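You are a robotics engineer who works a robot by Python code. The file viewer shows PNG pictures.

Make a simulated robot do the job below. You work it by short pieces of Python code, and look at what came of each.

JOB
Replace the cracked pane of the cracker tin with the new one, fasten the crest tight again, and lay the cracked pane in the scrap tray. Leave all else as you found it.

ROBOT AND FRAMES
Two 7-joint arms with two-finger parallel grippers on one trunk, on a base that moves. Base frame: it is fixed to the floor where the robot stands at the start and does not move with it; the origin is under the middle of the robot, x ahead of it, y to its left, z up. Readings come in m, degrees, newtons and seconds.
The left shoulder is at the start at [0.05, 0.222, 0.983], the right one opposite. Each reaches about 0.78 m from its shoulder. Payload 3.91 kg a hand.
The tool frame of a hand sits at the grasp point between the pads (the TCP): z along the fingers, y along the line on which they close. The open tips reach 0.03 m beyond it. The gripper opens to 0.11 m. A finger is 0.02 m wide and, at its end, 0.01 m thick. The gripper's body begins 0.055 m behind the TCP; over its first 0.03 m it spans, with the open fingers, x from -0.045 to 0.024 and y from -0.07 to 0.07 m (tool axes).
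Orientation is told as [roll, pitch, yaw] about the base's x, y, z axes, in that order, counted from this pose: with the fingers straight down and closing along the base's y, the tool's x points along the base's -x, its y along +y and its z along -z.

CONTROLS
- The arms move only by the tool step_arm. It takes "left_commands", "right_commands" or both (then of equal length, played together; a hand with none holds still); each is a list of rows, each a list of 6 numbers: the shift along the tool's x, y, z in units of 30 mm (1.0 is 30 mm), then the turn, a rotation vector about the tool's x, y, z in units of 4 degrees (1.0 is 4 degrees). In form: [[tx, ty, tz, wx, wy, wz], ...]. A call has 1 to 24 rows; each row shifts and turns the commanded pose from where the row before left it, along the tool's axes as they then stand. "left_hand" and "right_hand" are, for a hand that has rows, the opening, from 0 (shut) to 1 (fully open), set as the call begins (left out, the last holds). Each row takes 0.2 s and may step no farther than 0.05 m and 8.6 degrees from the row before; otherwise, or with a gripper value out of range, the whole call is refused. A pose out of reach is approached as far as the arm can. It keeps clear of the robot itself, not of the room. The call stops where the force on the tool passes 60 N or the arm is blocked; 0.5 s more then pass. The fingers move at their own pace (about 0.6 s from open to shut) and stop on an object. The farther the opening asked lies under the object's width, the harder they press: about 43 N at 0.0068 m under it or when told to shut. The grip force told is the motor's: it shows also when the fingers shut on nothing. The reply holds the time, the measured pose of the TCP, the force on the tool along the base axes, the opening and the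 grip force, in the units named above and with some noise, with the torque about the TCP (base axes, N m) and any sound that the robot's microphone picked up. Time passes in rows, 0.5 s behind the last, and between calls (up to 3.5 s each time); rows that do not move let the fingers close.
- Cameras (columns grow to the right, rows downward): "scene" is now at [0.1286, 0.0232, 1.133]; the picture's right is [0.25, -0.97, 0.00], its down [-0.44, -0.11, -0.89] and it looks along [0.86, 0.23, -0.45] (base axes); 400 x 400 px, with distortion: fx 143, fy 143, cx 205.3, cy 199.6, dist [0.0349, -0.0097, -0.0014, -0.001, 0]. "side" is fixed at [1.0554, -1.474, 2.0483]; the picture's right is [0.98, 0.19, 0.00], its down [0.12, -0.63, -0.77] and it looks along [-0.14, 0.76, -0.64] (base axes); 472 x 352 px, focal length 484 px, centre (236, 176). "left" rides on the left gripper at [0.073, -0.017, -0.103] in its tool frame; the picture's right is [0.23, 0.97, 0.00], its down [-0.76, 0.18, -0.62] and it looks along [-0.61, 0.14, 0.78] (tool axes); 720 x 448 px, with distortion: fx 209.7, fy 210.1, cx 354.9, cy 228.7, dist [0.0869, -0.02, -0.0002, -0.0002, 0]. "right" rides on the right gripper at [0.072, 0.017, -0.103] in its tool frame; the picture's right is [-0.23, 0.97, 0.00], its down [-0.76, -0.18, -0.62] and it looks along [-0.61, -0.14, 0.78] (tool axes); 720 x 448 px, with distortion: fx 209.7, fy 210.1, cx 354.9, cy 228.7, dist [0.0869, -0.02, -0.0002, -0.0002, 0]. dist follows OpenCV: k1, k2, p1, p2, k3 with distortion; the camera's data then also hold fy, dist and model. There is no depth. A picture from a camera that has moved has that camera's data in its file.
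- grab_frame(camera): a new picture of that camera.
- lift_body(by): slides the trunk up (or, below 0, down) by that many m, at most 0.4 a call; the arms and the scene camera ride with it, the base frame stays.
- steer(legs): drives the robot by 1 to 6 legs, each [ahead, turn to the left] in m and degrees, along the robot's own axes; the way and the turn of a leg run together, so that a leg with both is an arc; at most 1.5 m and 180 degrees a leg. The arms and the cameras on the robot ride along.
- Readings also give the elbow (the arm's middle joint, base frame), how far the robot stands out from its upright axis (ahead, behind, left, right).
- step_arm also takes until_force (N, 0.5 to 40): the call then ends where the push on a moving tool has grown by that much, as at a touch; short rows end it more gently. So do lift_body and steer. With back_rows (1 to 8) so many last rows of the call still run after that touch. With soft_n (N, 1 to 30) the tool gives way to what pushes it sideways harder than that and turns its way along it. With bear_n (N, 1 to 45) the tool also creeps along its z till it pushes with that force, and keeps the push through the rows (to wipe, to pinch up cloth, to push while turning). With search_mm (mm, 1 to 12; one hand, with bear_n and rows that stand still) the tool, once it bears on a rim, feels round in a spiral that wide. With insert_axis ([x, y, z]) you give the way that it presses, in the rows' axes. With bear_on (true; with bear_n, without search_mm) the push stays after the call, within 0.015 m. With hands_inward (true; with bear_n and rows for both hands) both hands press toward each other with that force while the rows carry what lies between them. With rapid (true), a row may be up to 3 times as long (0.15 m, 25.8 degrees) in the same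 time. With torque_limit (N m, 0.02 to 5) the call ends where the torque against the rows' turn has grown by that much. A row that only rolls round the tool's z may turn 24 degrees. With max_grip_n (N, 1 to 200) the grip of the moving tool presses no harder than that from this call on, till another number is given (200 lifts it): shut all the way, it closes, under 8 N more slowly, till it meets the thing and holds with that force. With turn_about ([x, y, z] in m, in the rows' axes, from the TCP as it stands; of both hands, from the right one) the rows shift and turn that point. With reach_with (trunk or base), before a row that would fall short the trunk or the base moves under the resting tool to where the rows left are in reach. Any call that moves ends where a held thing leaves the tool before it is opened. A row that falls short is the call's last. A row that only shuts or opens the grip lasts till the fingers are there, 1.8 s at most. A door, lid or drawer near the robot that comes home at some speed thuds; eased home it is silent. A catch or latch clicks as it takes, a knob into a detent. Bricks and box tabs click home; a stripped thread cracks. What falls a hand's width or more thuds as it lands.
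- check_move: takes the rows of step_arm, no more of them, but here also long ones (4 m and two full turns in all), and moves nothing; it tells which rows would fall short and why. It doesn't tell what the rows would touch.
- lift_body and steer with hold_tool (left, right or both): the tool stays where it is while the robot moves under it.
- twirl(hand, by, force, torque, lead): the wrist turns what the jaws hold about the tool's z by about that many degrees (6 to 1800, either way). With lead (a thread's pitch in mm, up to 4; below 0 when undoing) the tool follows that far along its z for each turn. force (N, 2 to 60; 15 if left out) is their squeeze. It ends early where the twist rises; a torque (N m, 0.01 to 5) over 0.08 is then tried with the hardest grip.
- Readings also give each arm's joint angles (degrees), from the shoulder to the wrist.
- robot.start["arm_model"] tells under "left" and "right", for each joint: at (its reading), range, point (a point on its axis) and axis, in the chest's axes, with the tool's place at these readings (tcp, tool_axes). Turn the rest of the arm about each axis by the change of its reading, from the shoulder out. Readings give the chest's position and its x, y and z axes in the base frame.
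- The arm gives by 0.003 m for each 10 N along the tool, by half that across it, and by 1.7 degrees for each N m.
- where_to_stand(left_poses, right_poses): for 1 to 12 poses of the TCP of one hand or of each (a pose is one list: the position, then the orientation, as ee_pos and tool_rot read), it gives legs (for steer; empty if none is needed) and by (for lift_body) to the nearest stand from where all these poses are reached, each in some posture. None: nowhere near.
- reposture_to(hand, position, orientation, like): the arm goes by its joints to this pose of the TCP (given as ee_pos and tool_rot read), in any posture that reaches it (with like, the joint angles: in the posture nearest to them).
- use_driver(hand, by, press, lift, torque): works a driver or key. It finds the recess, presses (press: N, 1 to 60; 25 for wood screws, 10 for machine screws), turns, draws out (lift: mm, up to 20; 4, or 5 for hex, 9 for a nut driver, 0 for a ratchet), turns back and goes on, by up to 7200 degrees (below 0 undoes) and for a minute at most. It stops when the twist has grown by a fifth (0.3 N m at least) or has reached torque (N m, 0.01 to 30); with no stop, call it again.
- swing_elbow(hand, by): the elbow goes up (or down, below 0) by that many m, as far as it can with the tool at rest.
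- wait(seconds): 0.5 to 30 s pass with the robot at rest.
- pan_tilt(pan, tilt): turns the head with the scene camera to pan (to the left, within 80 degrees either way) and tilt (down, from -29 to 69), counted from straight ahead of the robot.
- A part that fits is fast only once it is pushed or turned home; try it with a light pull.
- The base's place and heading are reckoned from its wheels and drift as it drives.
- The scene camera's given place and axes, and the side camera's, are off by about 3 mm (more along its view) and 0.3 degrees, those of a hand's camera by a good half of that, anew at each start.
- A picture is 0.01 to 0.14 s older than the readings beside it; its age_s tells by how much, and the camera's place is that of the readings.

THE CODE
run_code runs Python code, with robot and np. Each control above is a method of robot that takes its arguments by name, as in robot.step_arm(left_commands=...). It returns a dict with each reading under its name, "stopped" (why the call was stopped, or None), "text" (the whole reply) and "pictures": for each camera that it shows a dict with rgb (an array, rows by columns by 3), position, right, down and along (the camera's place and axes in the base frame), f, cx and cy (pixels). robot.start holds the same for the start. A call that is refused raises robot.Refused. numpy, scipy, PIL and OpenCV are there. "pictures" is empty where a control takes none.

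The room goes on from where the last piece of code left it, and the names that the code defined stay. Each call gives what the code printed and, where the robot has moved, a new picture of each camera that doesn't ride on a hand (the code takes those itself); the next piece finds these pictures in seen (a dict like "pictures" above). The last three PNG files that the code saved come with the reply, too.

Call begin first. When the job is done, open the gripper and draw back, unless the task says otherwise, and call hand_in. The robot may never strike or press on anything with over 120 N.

Request:
begin()

```text
The code runs in /workdir/runs/start0.
clock: 0.0
left_ee_pos: [0.3469, 0.2077, 1.1069]
left_tool_rot: [0.0, -0.1, 0.2]
left_wrist_force: [-0.6, 0.4, 0.1]
left_wrist_torque: [0.02, -0.01, -0.02]
left_finger_gap: 0.11
left_gripper_force: 0.1
left_joint angles: [141.7, 43.6, -97.2, 93.3, 131.1, -115.2, 56.9]
left_elbow: [0.1944, 0.4133, 1.1603]
right_ee_pos: [0.3906, -0.1022, 1.0466]
right_tool_rot: [-0.1, 0.0, 0.0]
right_wrist_force: [-0.2, 0.0, -0.3]
right_wrist_torque: [-0.01, 0.0, 0.02]
right_finger_gap: 0.1101
right_gripper_force: 0.0
right_joint angles: [116.0, 27.4, -75.0, 90.4, -64.3, 115.2, -108.1]
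right_elbow: [0.2945, -0.3423, 1.1054]
trunk travel left (down, up): [-0.225, 0.257]
robot x, y, heading: [-0.0008, 0.004, -0.1]
stands out: [0.435, 0.293, 0.479, 0.41]
chest position: [-0.0, 0.0009, 0.9833]
chest axes: [[1.0, 0.0, 0.0], [0.0, 1.0, 0.0], [0.0, 0.0, 1.0]]
head pan, tilt: [14.7, 26.9]
at 0 s; pictures: scene, side
```

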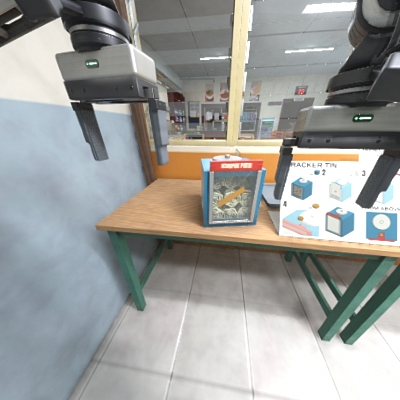

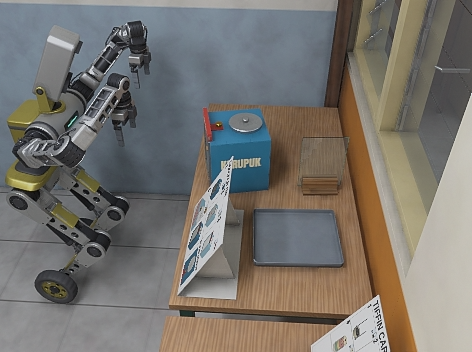

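```python
from PIL import Image
import cv2
def save(p,name,s=1,crop=None):
    im=Image.fromarray(p['rgb'] if isinstance(p,dict) else p)
    if crop: im=im.crop(crop)
    if s!=1: im=im.resize((int(im.width*s),int(im.height*s)),Image.LANCZOS)
    im.save(name)
print(robot.start.keys())
print(robot.start['arm_model'])
r=robot.grab_frame(camera='right'); print(r['text']); 
pr=r['pictures']['right']; print({k:v for k,v in pr.items() if k!='rgb'})
save(pr,'r.png',1.5)
r=robot.grab_frame(camera='left'); pl=r['pictures']['left']; save(pl,'l.png',1.5)
save(robot.start['pictures']['side'],'s.png',4,(150,80,400,330))
```

```text
dict_keys(['stopped', 'text', 'clock', 'left_ee_pos', 'left_tool_rot', 'left_wrist_force', 'left_wrist_torque', 'left_finger_gap', 'left_gripper_force', 'left_joint angles', 'left_elbow', 'right_ee_pos', 'right_tool_rot', 'right_wrist_force', 'right_wrist_torque', 'right_finger_gap', 'right_gripper_force', 'right_joint angles', 'right_elbow', 'trunk travel left (down, up)', 'robot x, y, heading', 'stands out', 'chest position', 'chest axes', 'head pan, tilt', 'pictures', 'arm_model'])
{'left': {'at': [141.68, 43.58, -97.15, 93.34, 131.05, -115.17, 56.92], 'range': [[-66.0, 170.0], [-23.0, 147.0], [-147.0, 147.0], [2.0, 144.0], [-164.0, 164.0], [-115.0, 115.0], [-172.0, 172.0]], 'point': [[0.05, 0.1578, 0.0], [0.05, 0.2222, 0.0], [0.0901, 0.2838, 0.0507], [0.1941, 0.413, 0.1783], [0.2493, 0.3561, 0.2294], [0.3462, 0.2077, 0.3128], [0.3462, 0.2077, 0.2578]], 'axis': [[0.0, -1.0, 0.0], [-0.7846, 0.0, 0.6201], [-0.4492, -0.6894, -0.5683], [0.7252, 0.0902, -0.6826], [-0.4947, 0.7578, -0.4255], [-0.8374, -0.5466, 0.0002], [0.0, 0.0003, 1.0]], 'slides': [False, False, False, False, False, False, False], 'tcp': [0.3462, 0.2077, 0.1228], 'tool_axes': [[-1.0, -0.001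, 0.0], [-0.001, 1.0, -0.0003], [0.0, -0.0003, -1.0]]}, 'right': {'at': [116.01, 27.43, -74.99, 90.37, -64.31, 115.16, -108.11], 'range': [[-66.0, 170.0], [-23.0, 147.0], [-147.0, 147.0], [2.0, 144.0], [-164.0, 164.0], [-115.0, 115.0], [-172.0, 172.0]], 'point': [[0.05, -0.1578, 0.0], [0.05, -0.2222, 0.0], [0.1212, -0.2634, 0.0348], [0.2931, -0.3422, 0.1244], [0.335, -0.272, 0.1714], [0.3901, -0.1036, 0.2548], [0.3901, -0.1035, 0.1998]], 'axis': [[0.0, -1.0, 0.0], [0.4386, 0.0, -0.8987], [0.7976, -0.4607, 0.3893], [-0.5308, -0.2298, 0.8157], [0.2812, 0.8602, 0.4254], [-0.9506, 0.3105, 0.0004], [-0.0003, 0.0003, -1.0]], 'slides': [False, False, False, False, False, False, False], 'tcp': [0.39, -0.1035, 0.0648], 'tool_axes': [[-1.0, -0.0002, 0.0003], [-0.0002, 1.0, 0.0003], [-0.0003, 0.0003, -1.0]]}}
taken
{'position': array([ 0.3181, -0.0871,  1.1506]), 'right': array([ 2.269e-01,  9.739e-01, -4.000e-04]), 'down': array([ 0.7615, -0.1771,  0.6235]), 'along': array([ 0.6071, -0.1418, -0.7819]), 'f': 209.7, 'cx': 354.9, 'cy': 228.7, 'fy': 210.1, 'dist': array([ 0.0869, -0.02  , -0.0002, -0.0002,  0.    ]), 'model': 'radial', 'age_s': 0.109}
at 0 s; pictures: r.png, l.png, s.png
```

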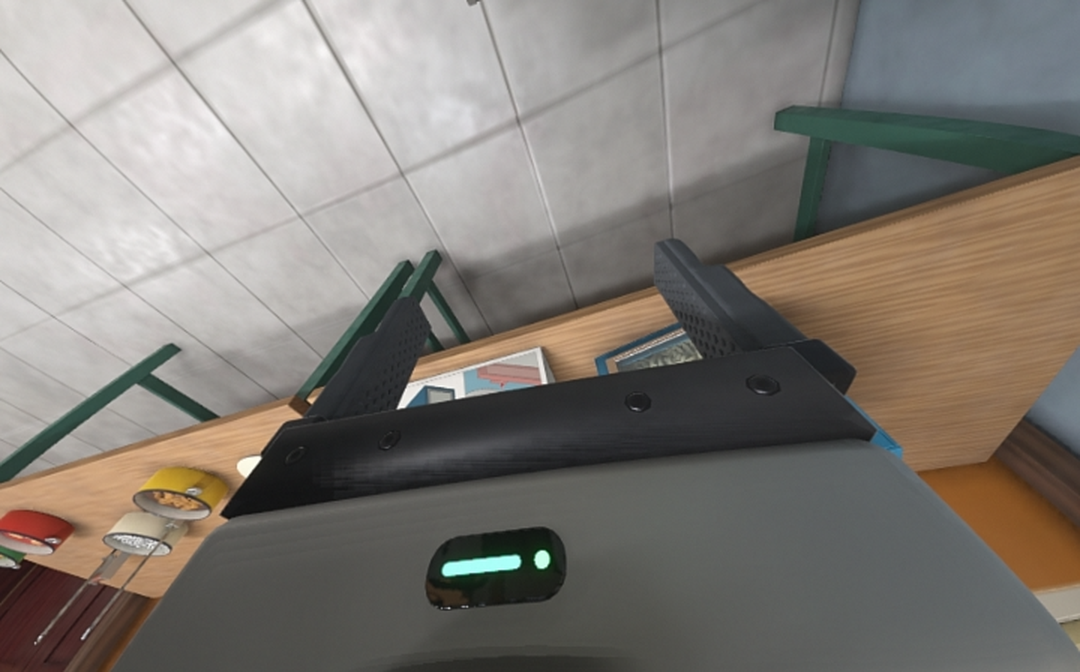

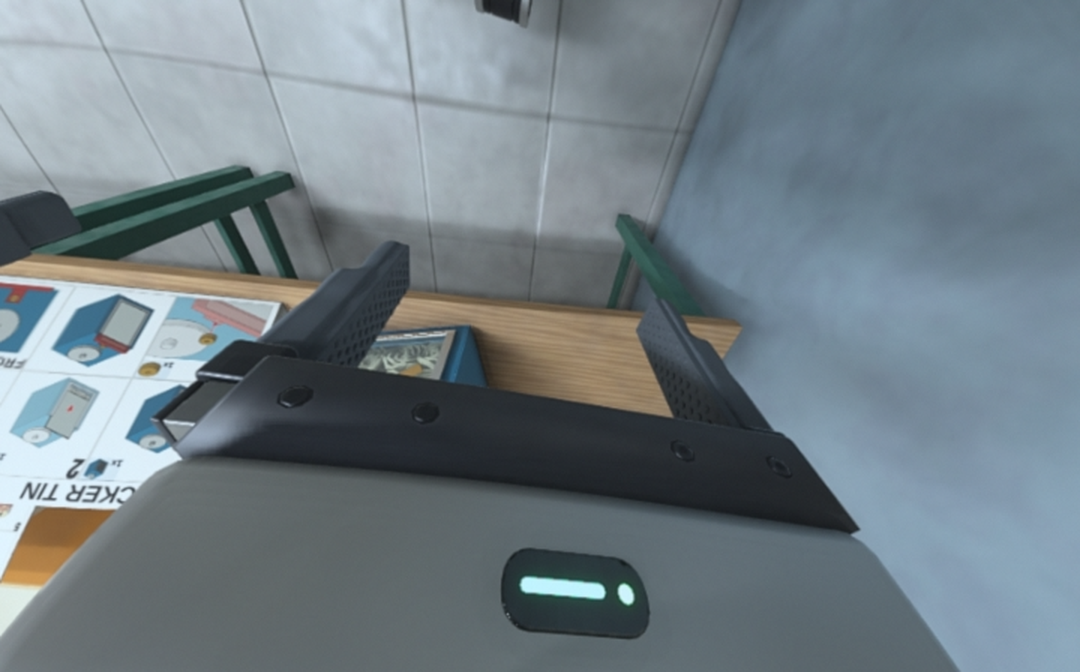

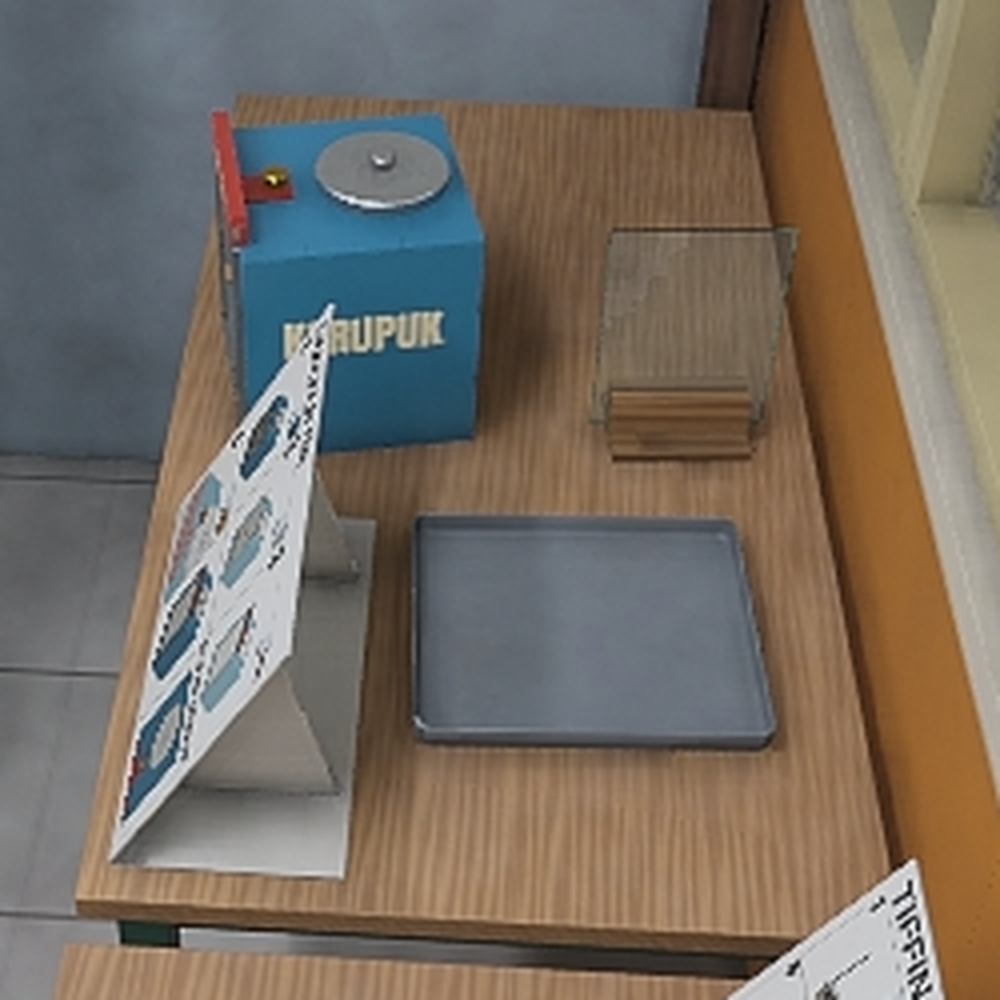

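```python
from scipy.spatial.transform import Rotation as Rot
R0=np.diag([-1.,1,-1])
def RM(rpy): return Rot.from_euler('xyz',rpy,degrees=True).as_matrix()@R0
def RPY(R): return Rot.from_matrix(R@R0.T).as_euler('xyz',degrees=True)
def KD(p):
    K=np.array([[p['f'],0,p['cx']],[0,p.get('fy',p['f']),p['cy']],[0,0,1.]])
    d=np.array(p['dist'],float) if p.get('dist') is not None else np.zeros(5)
    return K,d
def CR(p):
    M=np.array([p['right'],p['down'],p['along']],float).T
    U,_,Vt=np.linalg.svd(M); return U@Vt
def ray(p,u,v):
    K,d=KD(p)
    x=cv2.undistortPointsIter(np.array([[[u,v]]],float),K,d,None,None,(3,100,1e-9))[0,0]
    w=CR(p)@np.array([x[0],x[1],1]); return np.array(p['position'],float),w/np.linalg.norm(w)
def proj(p,X):
    K,d=KD(p); X=np.atleast_2d(np.array(X,float))
    Xc=(X-np.array(p['position']))@CR(p)
    return cv2.projectPoints(Xc,np.zeros(3),np.zeros(3),K,d)[0][:,0]
def tri(*obs):
    A=np.zeros((3,3));b=np.zeros(3);rs=[]
    for p,u,v in obs:
        o,w=ray(p,u,v);P=np.eye(3)-np.outer(w,w);A+=P;b+=P@o;rs.append((o,P))
    X=np.linalg.solve(A,b)
    return X.round(4),[round(float(np.linalg.norm(P@(X-o))),4) for o,P in rs]
def onz(p,u,v,z):
    o,w=ray(p,u,v); return (o+w*(z-o[2])/w[2]).round(4)
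def onplane(p,u,v,P0,n):
    o,w=ray(p,u,v); n=np.array(n,float); return (o+w*((np.array(P0)-o)@n)/(w@n)).round(4)
sc0=robot.start['pictures']['scene']; sd0=robot.start['pictures']['side']
print({k:v for k,v in sd0.items() if k!='rgb'})
save(sc0,'a.png',5,(180,120,400,270))
print('crest L',tri((sc0,210,160),(sd0,205,108)))
print('crest R',tri((sc0,263,160),(sd0,210,131)))
print('table corner',tri((sc0,96,226),(sd0,209,104)))
print('knob',tri((sc0,228,155),(sd0,245.5,119.5)))
```

```text
{'position': array([ 1.0554, -1.474 ,  2.0483]), 'right': array([0.9823, 0.1871, 0.    ]), 'down': array([ 0.1194, -0.627 , -0.7698]), 'along': array([-0.144 ,  0.7562, -0.6383]), 'f': 483.6, 'cx': 236.0, 'cy': 176.0, 'age_s': 0.111}
crest L (array([0.6236, 0.1343, 1.0276]), [0.0029, 0.0029])
crest R (array([ 0.6826, -0.0399,  1.0315]), [0.0056, 0.0056])
table corner (array([0.5128, 0.6266, 0.7358]), [0.0013, 0.0013])
knob (array([0.795 , 0.092 , 1.0191]), [0.0013, 0.0013])
at 0 s; pictures: a.png
```

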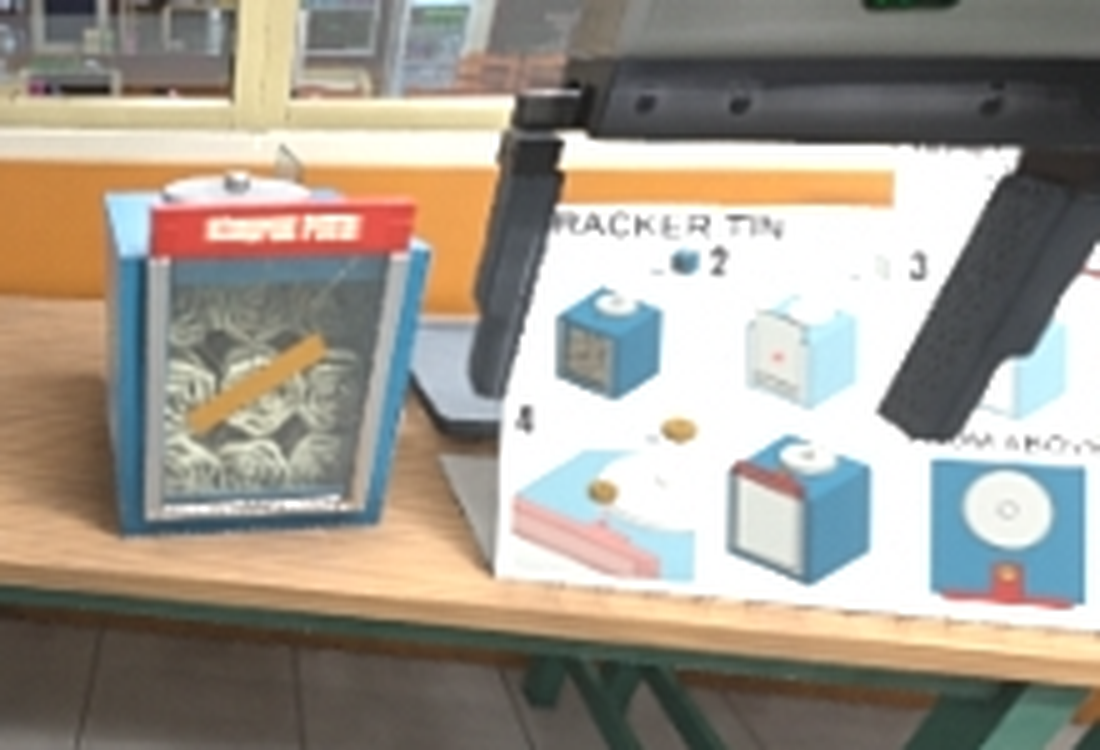

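```python
np.set_printoptions(precision=4,suppress=True,linewidth=160)
S={'r':robot.start}
def upd(r):
    if 'left_ee_pos' in r: S['r']=r
    return r
def pose(h):
    r=S['r']; return np.array(r[h+'_ee_pos'],float),RM(r[h+'_tool_rot'])
def mkrows(p0,Ra,p1,Rb,step=0.03,ang=6,n=None):
    p0=np.array(p0,float);p1=np.array(p1,float)
    rv=Rot.from_matrix(Ra.T@Rb).as_rotvec()
    if n is None: n=max(1,int(np.ceil(max(np.linalg.norm(p1-p0)/step,np.degrees(np.linalg.norm(rv))/ang))))
    rows=[];R=Ra.copy();dR=Rot.from_rotvec(rv/n).as_matrix()
    for i in range(n):
        t=R.T@((p1-p0)/n)
        rows.append([float(x) for x in list(t/0.03)+list(np.degrees(rv/n)/4)]); R=R@dR
    return rows
def brief(r,h):
    print(h,'t',r.get('clock'),'pos',r[h+'_ee_pos'],'rot',r[h+'_tool_rot'],'F',r[h+'_wrist_force'],'T',r[h+'_wrist_torque'],'gap',r[h+'_finger_gap'],'gf',r[h+'_gripper_force'],'stop',r['stopped'])
    known=('clock','left_','right_','trunk travel','robot x','stands out','chest','head pan')
    for l in r['text'].split('\n'):
        if not l.startswith(known): print('   >',l)
def toR(R,h):
    if R is None: return pose(h)[1]
    R=np.array(R,float)
    return RM(R) if R.ndim==1 else R
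def goto(h,p,R=None,step=0.03,ang=6,grip=None,quiet=False,**kw):
    p0,Ra=pose(h); Rb=toR(R,h)
    rows=mkrows(p0,Ra,p,Rb,step,ang)
    for i in range(0,len(rows),24):
        a={h+'_commands':rows[i:i+24]}
        if grip is not None: a[h+'_hand']=grip
        r=upd(robot.step_arm(**a,**kw))
        if r['stopped']: break
    if not quiet or r['stopped']: brief(r,h)
    return r
def chk(h,p,R=None,frm=None):
    p0,Ra=pose(h) if frm is None else (frm[0],toR(frm[1],h)); Rb=toR(R,h)
    rows=mkrows(p0,Ra,p,Rb,n=12)
    r=robot.check_move(**{h+'_commands':rows}); print(r['text']); return r
def grab(c):
    return robot.grab_frame(camera=c)['pictures'][c]
chk('right',[0.48,-0.33,1.0],[0,-65,0])
```

```text
every row is in reach
at 0 s; pictures: scene, side
```

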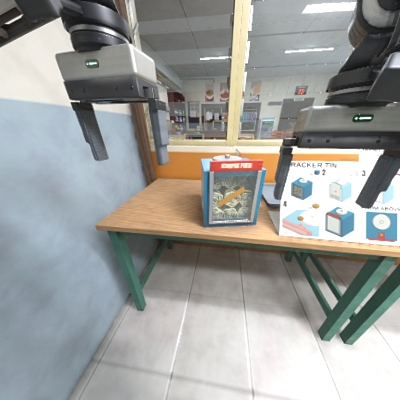

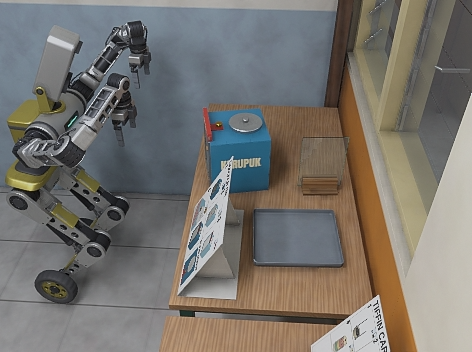

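```python
for nm,uv in dict(a=(177.5,295),b=(236,299),c=(243,210),t1=(169,305),t2=(372,315),t3=(338,108)).items(): print(nm,onz(sd0,*uv,0.735))
goto('right',[0.48,-0.33,1.0],[0,-45,0])
p=grab('right'); save(np.rot90(p['rgb'],2).copy(),'r.png',2)
```

```text
a [ 0.685  -0.5549  0.735 ]
b [ 0.8765 -0.5344  0.735 ]
c [ 0.8251 -0.1182  0.735 ]
t1 [ 0.6689 -0.5975  0.735 ]
t2 [ 1.3099 -0.5136  0.735 ]
t3 [1.1703 0.7159 0.735 ]
right t 2.3 pos [0.4796, -0.331, 1.0028] rot [0.3, -45.0, 0.0] F [-0.8, 0.1, -0.2] T [-0.01, 0.0, -0.01] gap 0.1101 gf 0.1 stop None
   > right joints allow a turn about the tool's z of: [310.0, -30.0]
at 2 s; pictures: scene, side, r.png
```

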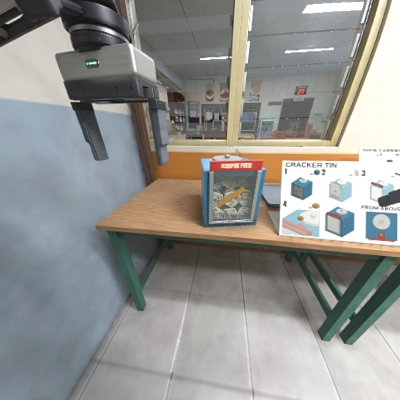

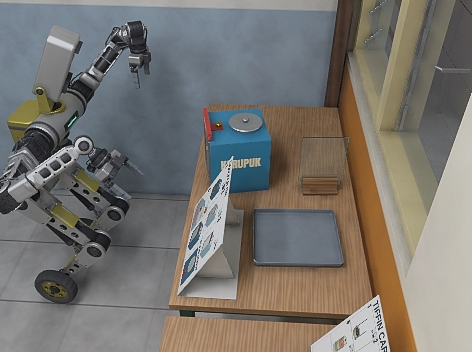

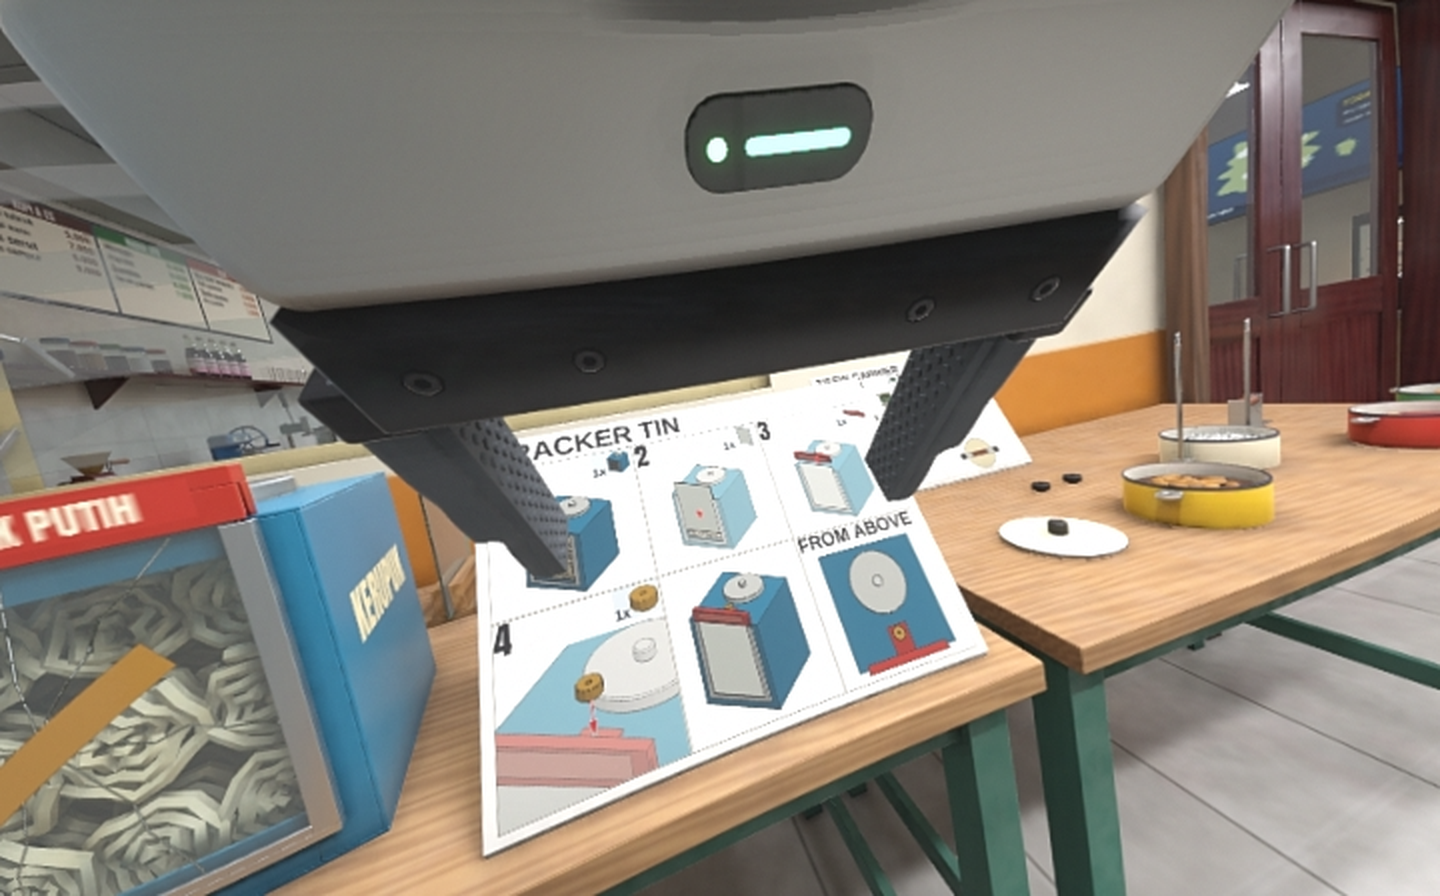

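```python
pA=p
def un(u,v,s=2): return (719.5-u/s,447.5-v/s)
print(tri((pA,*un(485,853)),(seen['scene'],279,235)))
print(tri((pA,*un(987,653)),(sd0,177.5,295)))
print(tri((seen['scene'],282,161),(sd0,233,156)))
goto('right',[0.60,-0.34,1.02],[0,-48,8])
p=grab('right'); save(np.rot90(p['rgb'],2).copy(),'r.png',4,(200,170,560,448))
```

```text
(array([ 0.6444, -0.1494,  0.7429]), [0.0015, 0.0015])
(array([ 0.6878, -0.5621,  0.7452]), [0.0, 0.0])
(array([ 0.7887, -0.1296,  1.005 ]), [0.0006, 0.0006])
right t 3.8 pos [0.6, -0.338, 1.0167] rot [-0.4, -47.8, 8.1] F [-0.3, 0.0, 0.3] T [0.01, -0.02, -0.03] gap 0.1101 gf 0.1 stop None
   > right joints allow a turn about the tool's z of: [330.0, -10.0]
at 4 s; pictures: scene, side, r.png
```

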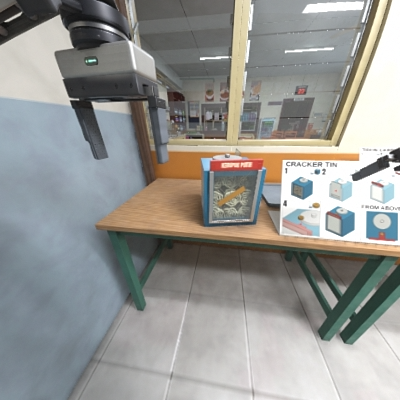

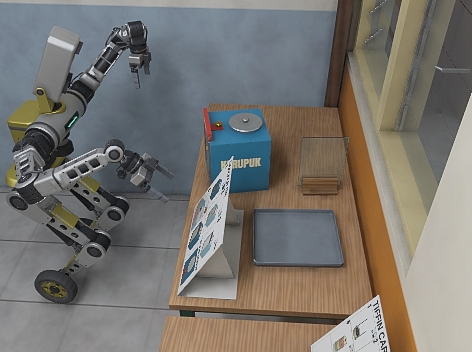

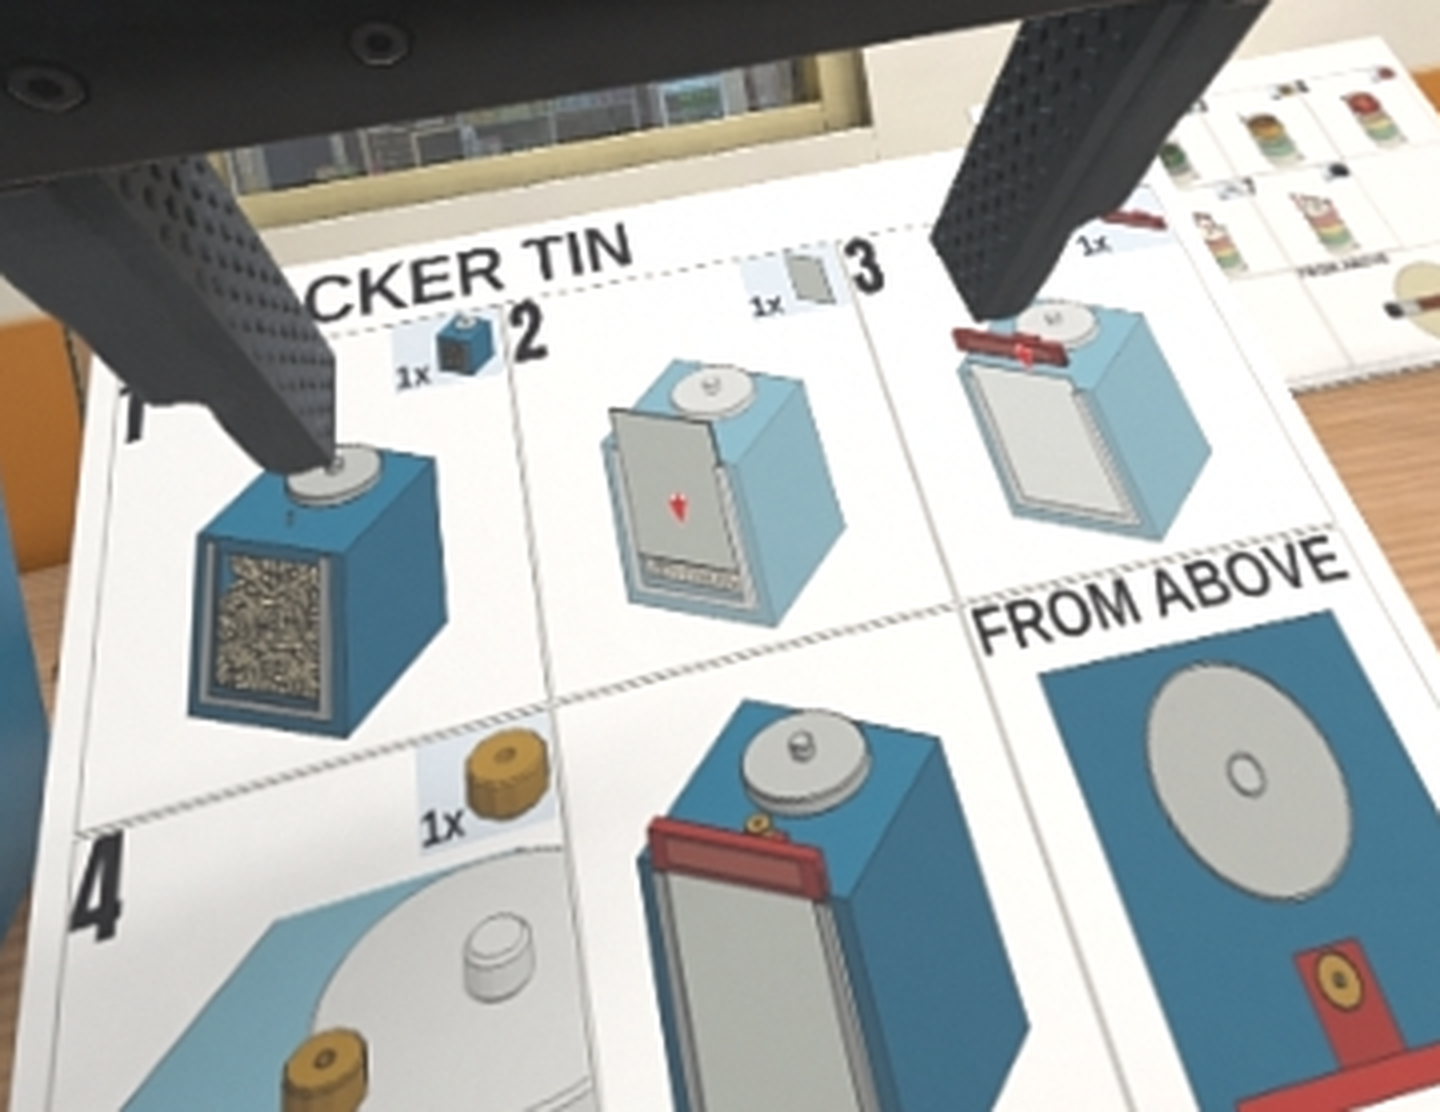

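```python
goto('right',[0.50,-0.25,1.05],[0,-45,10])
goto('right',[0.53,-0.0,1.07],[0,-35,15])
pB=grab('right'); save(np.rot90(pB['rgb'],2).copy(),'r.png',3,(120,150,600,448))
print(S['r']['text'])
```

```text
right t 5.3 pos [0.5002, -0.2535, 1.051] rot [0.1, -45.4, 9.9] F [-0.3, 0.0, -0.4] T [-0.02, 0.0, 0.01] gap 0.1101 gf 0.1 stop None
   > right joints allow a turn about the tool's z of: [310.0, -30.0]
right t 7.7 pos [0.53, 0.0011, 1.0702] rot [0.3, -34.8, 14.6] F [-0.3, -0.5, 0.2] T [0.0, 0.03, -0.01] gap 0.1101 gf 0.1 stop None
   > right joints allow a turn about the tool's z of: [300.0, -40.0]
clock: 7.7
left_ee_pos: [0.3468, 0.2074, 1.1069]
left_tool_rot: [0.0, -0.1, 0.1]
left_wrist_force: [0.8, 0.1, 0.6]
left_wrist_torque: [0.02, -0.01, 0.03]
left_finger_gap: 0.11
left_gripper_force: 0.1
left_joint angles: [141.7, 43.6, -97.2, 93.4, 131.0, -115.2, 56.9]
left_elbow: [0.1939, 0.4116, 1.1608]
right_ee_pos: [0.53, 0.0011, 1.0702]
right_tool_rot: [0.3, -34.8, 14.6]
right_wrist_force: [-0.3, -0.5, 0.2]
right_wrist_torque: [0.0, 0.03, -0.01]
right_finger_gap: 0.1101
right_gripper_force: 0.1
right_joint angles: [119.7, 13.2, -85.2, 75.2, -90.7, 85.1, -130.5]
right_elbow: [0.3062, -0.2715, 1.1295]
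right joints allow a turn about the tool's z of: [300.0, -40.0]
trunk travel left (down, up): [-0.225, 0.257]
robot x, y, heading: [-0.0008, 0.004, -0.1]
stands out: [0.57, 0.293, 0.479, 0.334]
chest position: [-0.0012, 0.0015, 0.9836]
chest axes: [[1.0, -0.0001, 0.0], [0.0001, 1.0, 0.0001], [0.0, -0.0001, 1.0]]
head pan, tilt: [14.7, 26.9]
at 8 s; pictures: scene, side, r.png
```

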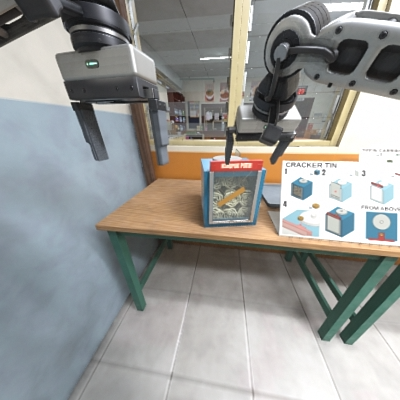

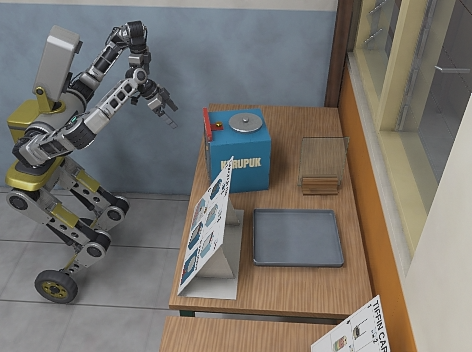

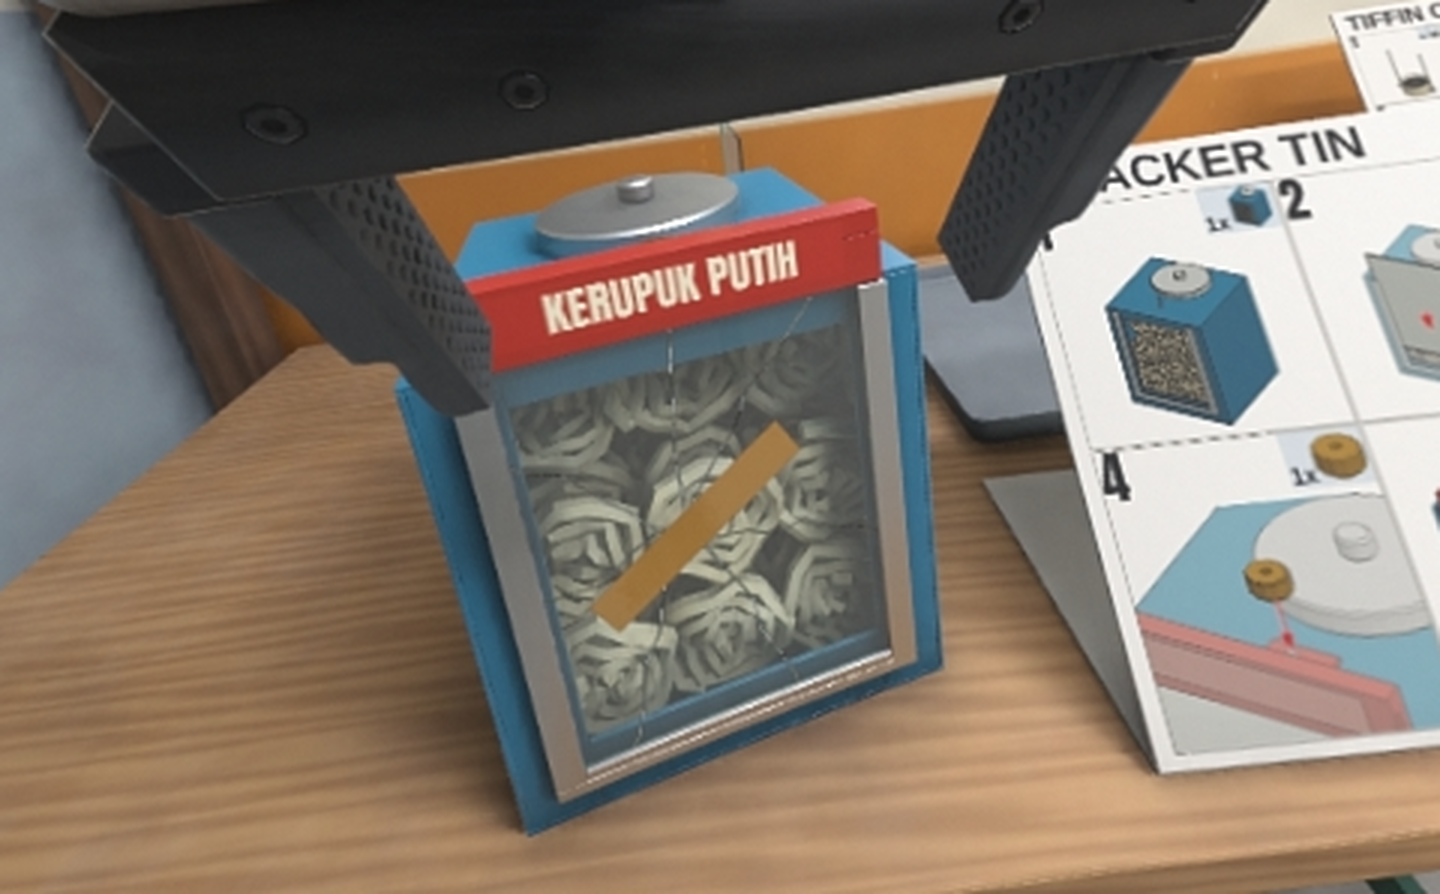

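```python
r=upd(robot.lift_body(by=0.22)); print(r['text'])
```

```text
clock: 10.6
left_ee_pos: [0.3453, 0.2076, 1.3241]
left_tool_rot: [0.0, -0.1, 0.1]
left_wrist_force: [-0.3, 0.1, -0.2]
left_wrist_torque: [0.02, -0.02, 0.0]
left_finger_gap: 0.11
left_gripper_force: 0.0
left_joint angles: [141.7, 43.6, -97.3, 93.4, 131.1, -115.0, 56.9]
left_elbow: [0.192, 0.4147, 1.381]
right_ee_pos: [0.5294, 0.0008, 1.2885]
right_tool_rot: [0.3, -34.9, 14.7]
right_wrist_force: [-0.2, -0.3, -0.1]
right_wrist_torque: [0.04, 0.02, -0.01]
right_finger_gap: 0.1101
right_gripper_force: 0.1
right_joint angles: [120.1, 13.4, -85.9, 75.6, -90.1, 84.6, -130.4]
right_elbow: [0.3016, -0.2728, 1.3503]
trunk travel left (down, up): [-0.445, 0.037]
robot x, y, heading: [-0.0008, 0.004, -0.1]
stands out: [0.57, 0.293, 0.479, 0.334]
chest position: [-0.0003, 0.0007, 1.2037]
chest axes: [[1.0, 0.0, 0.0003], [0.0, 1.0, 0.0], [-0.0003, 0.0, 1.0]]
head pan, tilt: [14.7, 26.9]
at 11 s; pictures: scene, side
```

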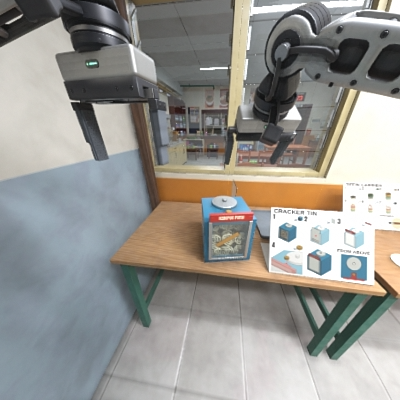

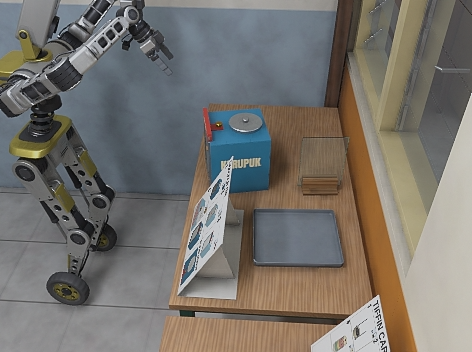

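```python
scH=seen['scene']
r=upd(robot.steer(legs=[[0.33,7]])); print(r['text'])
r=upd(robot.pan_tilt(pan=0,tilt=40))
sc1=grab('scene'); save(sc1,'a.png',4,(60,80,360,320))
```

```text
clock: 13.1
left_ee_pos: [0.6511, 0.266, 1.3262]
left_tool_rot: [0.0, 0.1, 6.8]
left_wrist_force: [0.8, -0.6, -0.2]
left_wrist_torque: [0.01, 0.04, -0.02]
left_finger_gap: 0.11
left_gripper_force: 0.0
left_joint angles: [141.9, 43.4, -97.2, 93.0, 131.1, -115.3, 56.8]
left_elbow: [0.4781, 0.4507, 1.3793]
right_ee_pos: [0.8578, 0.0843, 1.2897]
right_tool_rot: [0.4, -34.8, 21.5]
right_wrist_force: [0.3, 0.6, 0.1]
right_wrist_torque: [-0.01, -0.03, -0.05]
right_finger_gap: 0.1101
right_gripper_force: 0.2
right_joint angles: [120.3, 13.2, -85.8, 75.1, -90.0, 84.8, -130.6]
right_elbow: [0.6641, -0.214, 1.3527]
trunk travel left (down, up): [-0.443, 0.039]
robot x, y, heading: [0.3309, 0.0171, 6.7]
stands out: [0.571, 0.293, 0.478, 0.334]
chest position: [0.3323, 0.0193, 1.2015]
chest axes: [[0.993, 0.1179, -0.0003], [-0.1179, 0.993, -0.0001], [0.0003, 0.0001, 1.0]]
head pan, tilt: [14.7, 26.9]
at 14 s; pictures: scene, side, a.png
```

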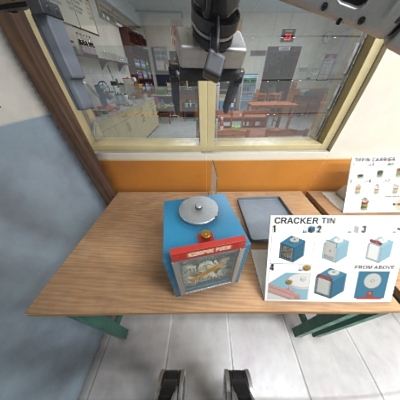

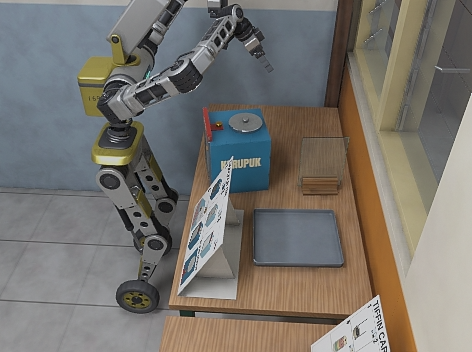

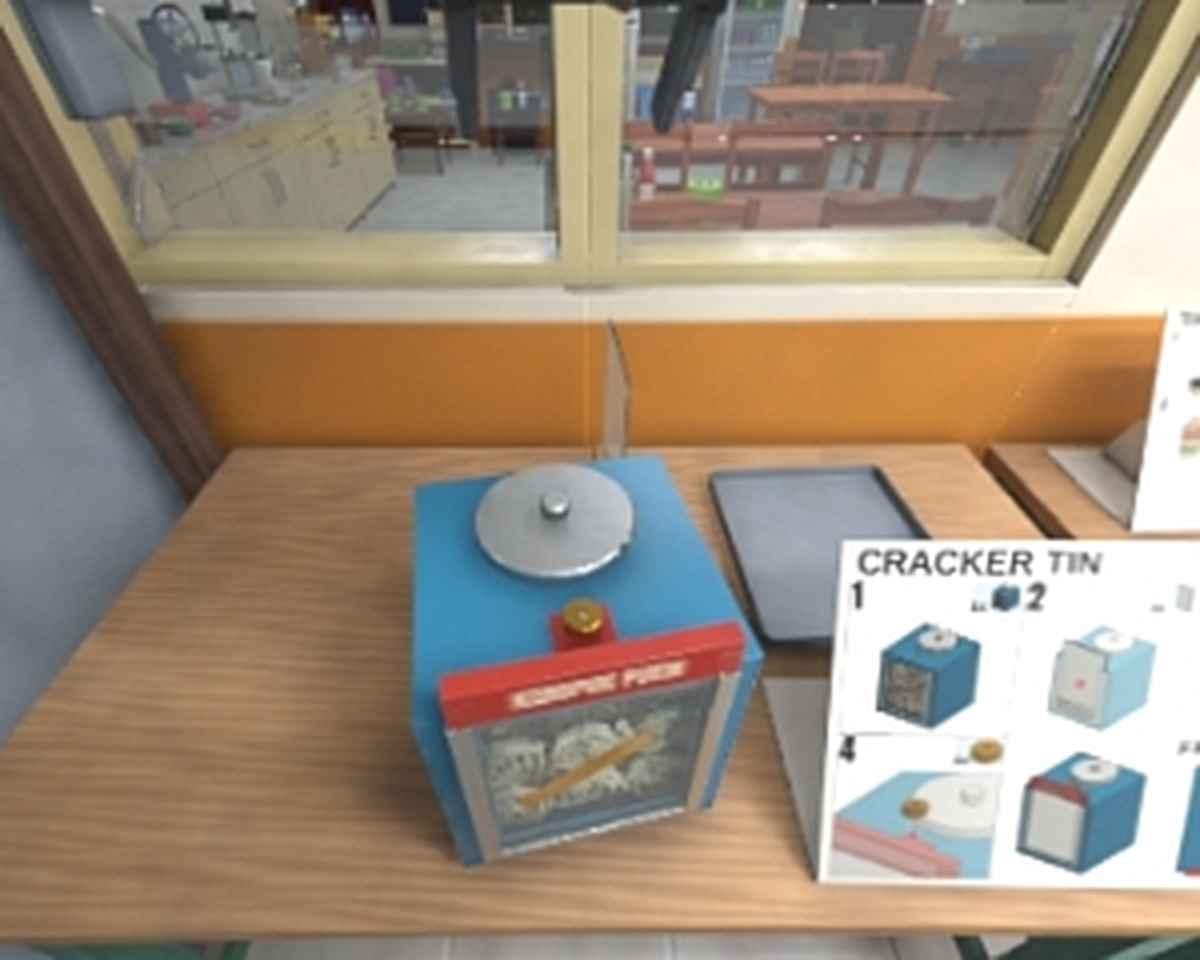

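```python
AM=robot.start['arm_model']
def chest():
    r=S['r']; return np.array(r['chest position'],float),np.array(r['chest axes'],float).T
def fk(h,q,ch=None):
    m=AM[h]; T=np.eye(4); pts=[]
    for i in range(7):
        a=np.array(m['axis'][i]);a=a/np.linalg.norm(a);p=np.array(m['point'][i])
        pts.append(T[:3,:3]@p+T[:3,3])
        R=Rot.from_rotvec(a*np.radians(q[i]-m['at'][i])).as_matrix()
        Ti=np.eye(4);Ti[:3,:3]=R;Ti[:3,3]=p-R@p;T=T@Ti
    c,C=ch or chest()
    return c+C@(T[:3,:3]@np.array(m['tcp'])+T[:3,3]),C@T[:3,:3]@np.array(m['tool_axes']).T,[c+C@p for p in pts]
print(fk('right',S['r']['right_joint angles'])[:2],pose('right'))
V={}
goto('right',[0.80,0.07,1.16],[0,0,18]); V['t1']=grab('right')
goto('right',[0.70,0.04,1.10],[0,0,18]); V['t2']=grab('right')
def show(p,name,s=2,crop=None):
    save(np.rot90(p['rgb'],2).copy(),name,s,crop)
show(V['t1'],'a.png',3,(120,150,600,448));show(V['t2'],'b.png',3,(120,150,600,448))
print(S['r']['right_joint angles'])
```

```text
(array([0.8588, 0.0827, 1.2899]), array([[-0.7656, -0.368 ,  0.5277],
       [-0.2993,  0.9298,  0.2143],
       [-0.5695,  0.0062, -0.822 ]])) (array([0.8581, 0.0841, 1.29  ]), array([[-0.7655, -0.3686,  0.5275],
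       [-0.3   ,  0.9296,  0.2142],
       [-0.5693,  0.0057, -0.8221]]))
right t 15.9 pos [0.8009, 0.0701, 1.1615] rot [-0.1, 0.1, 17.9] F [-0.1, 0.7, -0.2] T [0.0, 0.0, -0.02] gap 0.1101 gf 0.0 stop None
   > right joints allow a turn about the tool's z of: [320.0, -40.0]
right t 17.4 pos [0.699, 0.0381, 1.0988] rot [-0.1, -0.1, 17.9] F [0.6, -0.2, 0.1] T [-0.01, 0.03, 0.02] gap 0.1101 gf 0.0 stop None
   > right joints allow a turn about the tool's z of: [320.0, -60.0]
[105.3, 21.0, -90.1, 106.5, -75.0, 91.1, -105.5]
at 17 s; pictures: scene, side, a.png, b.png
```

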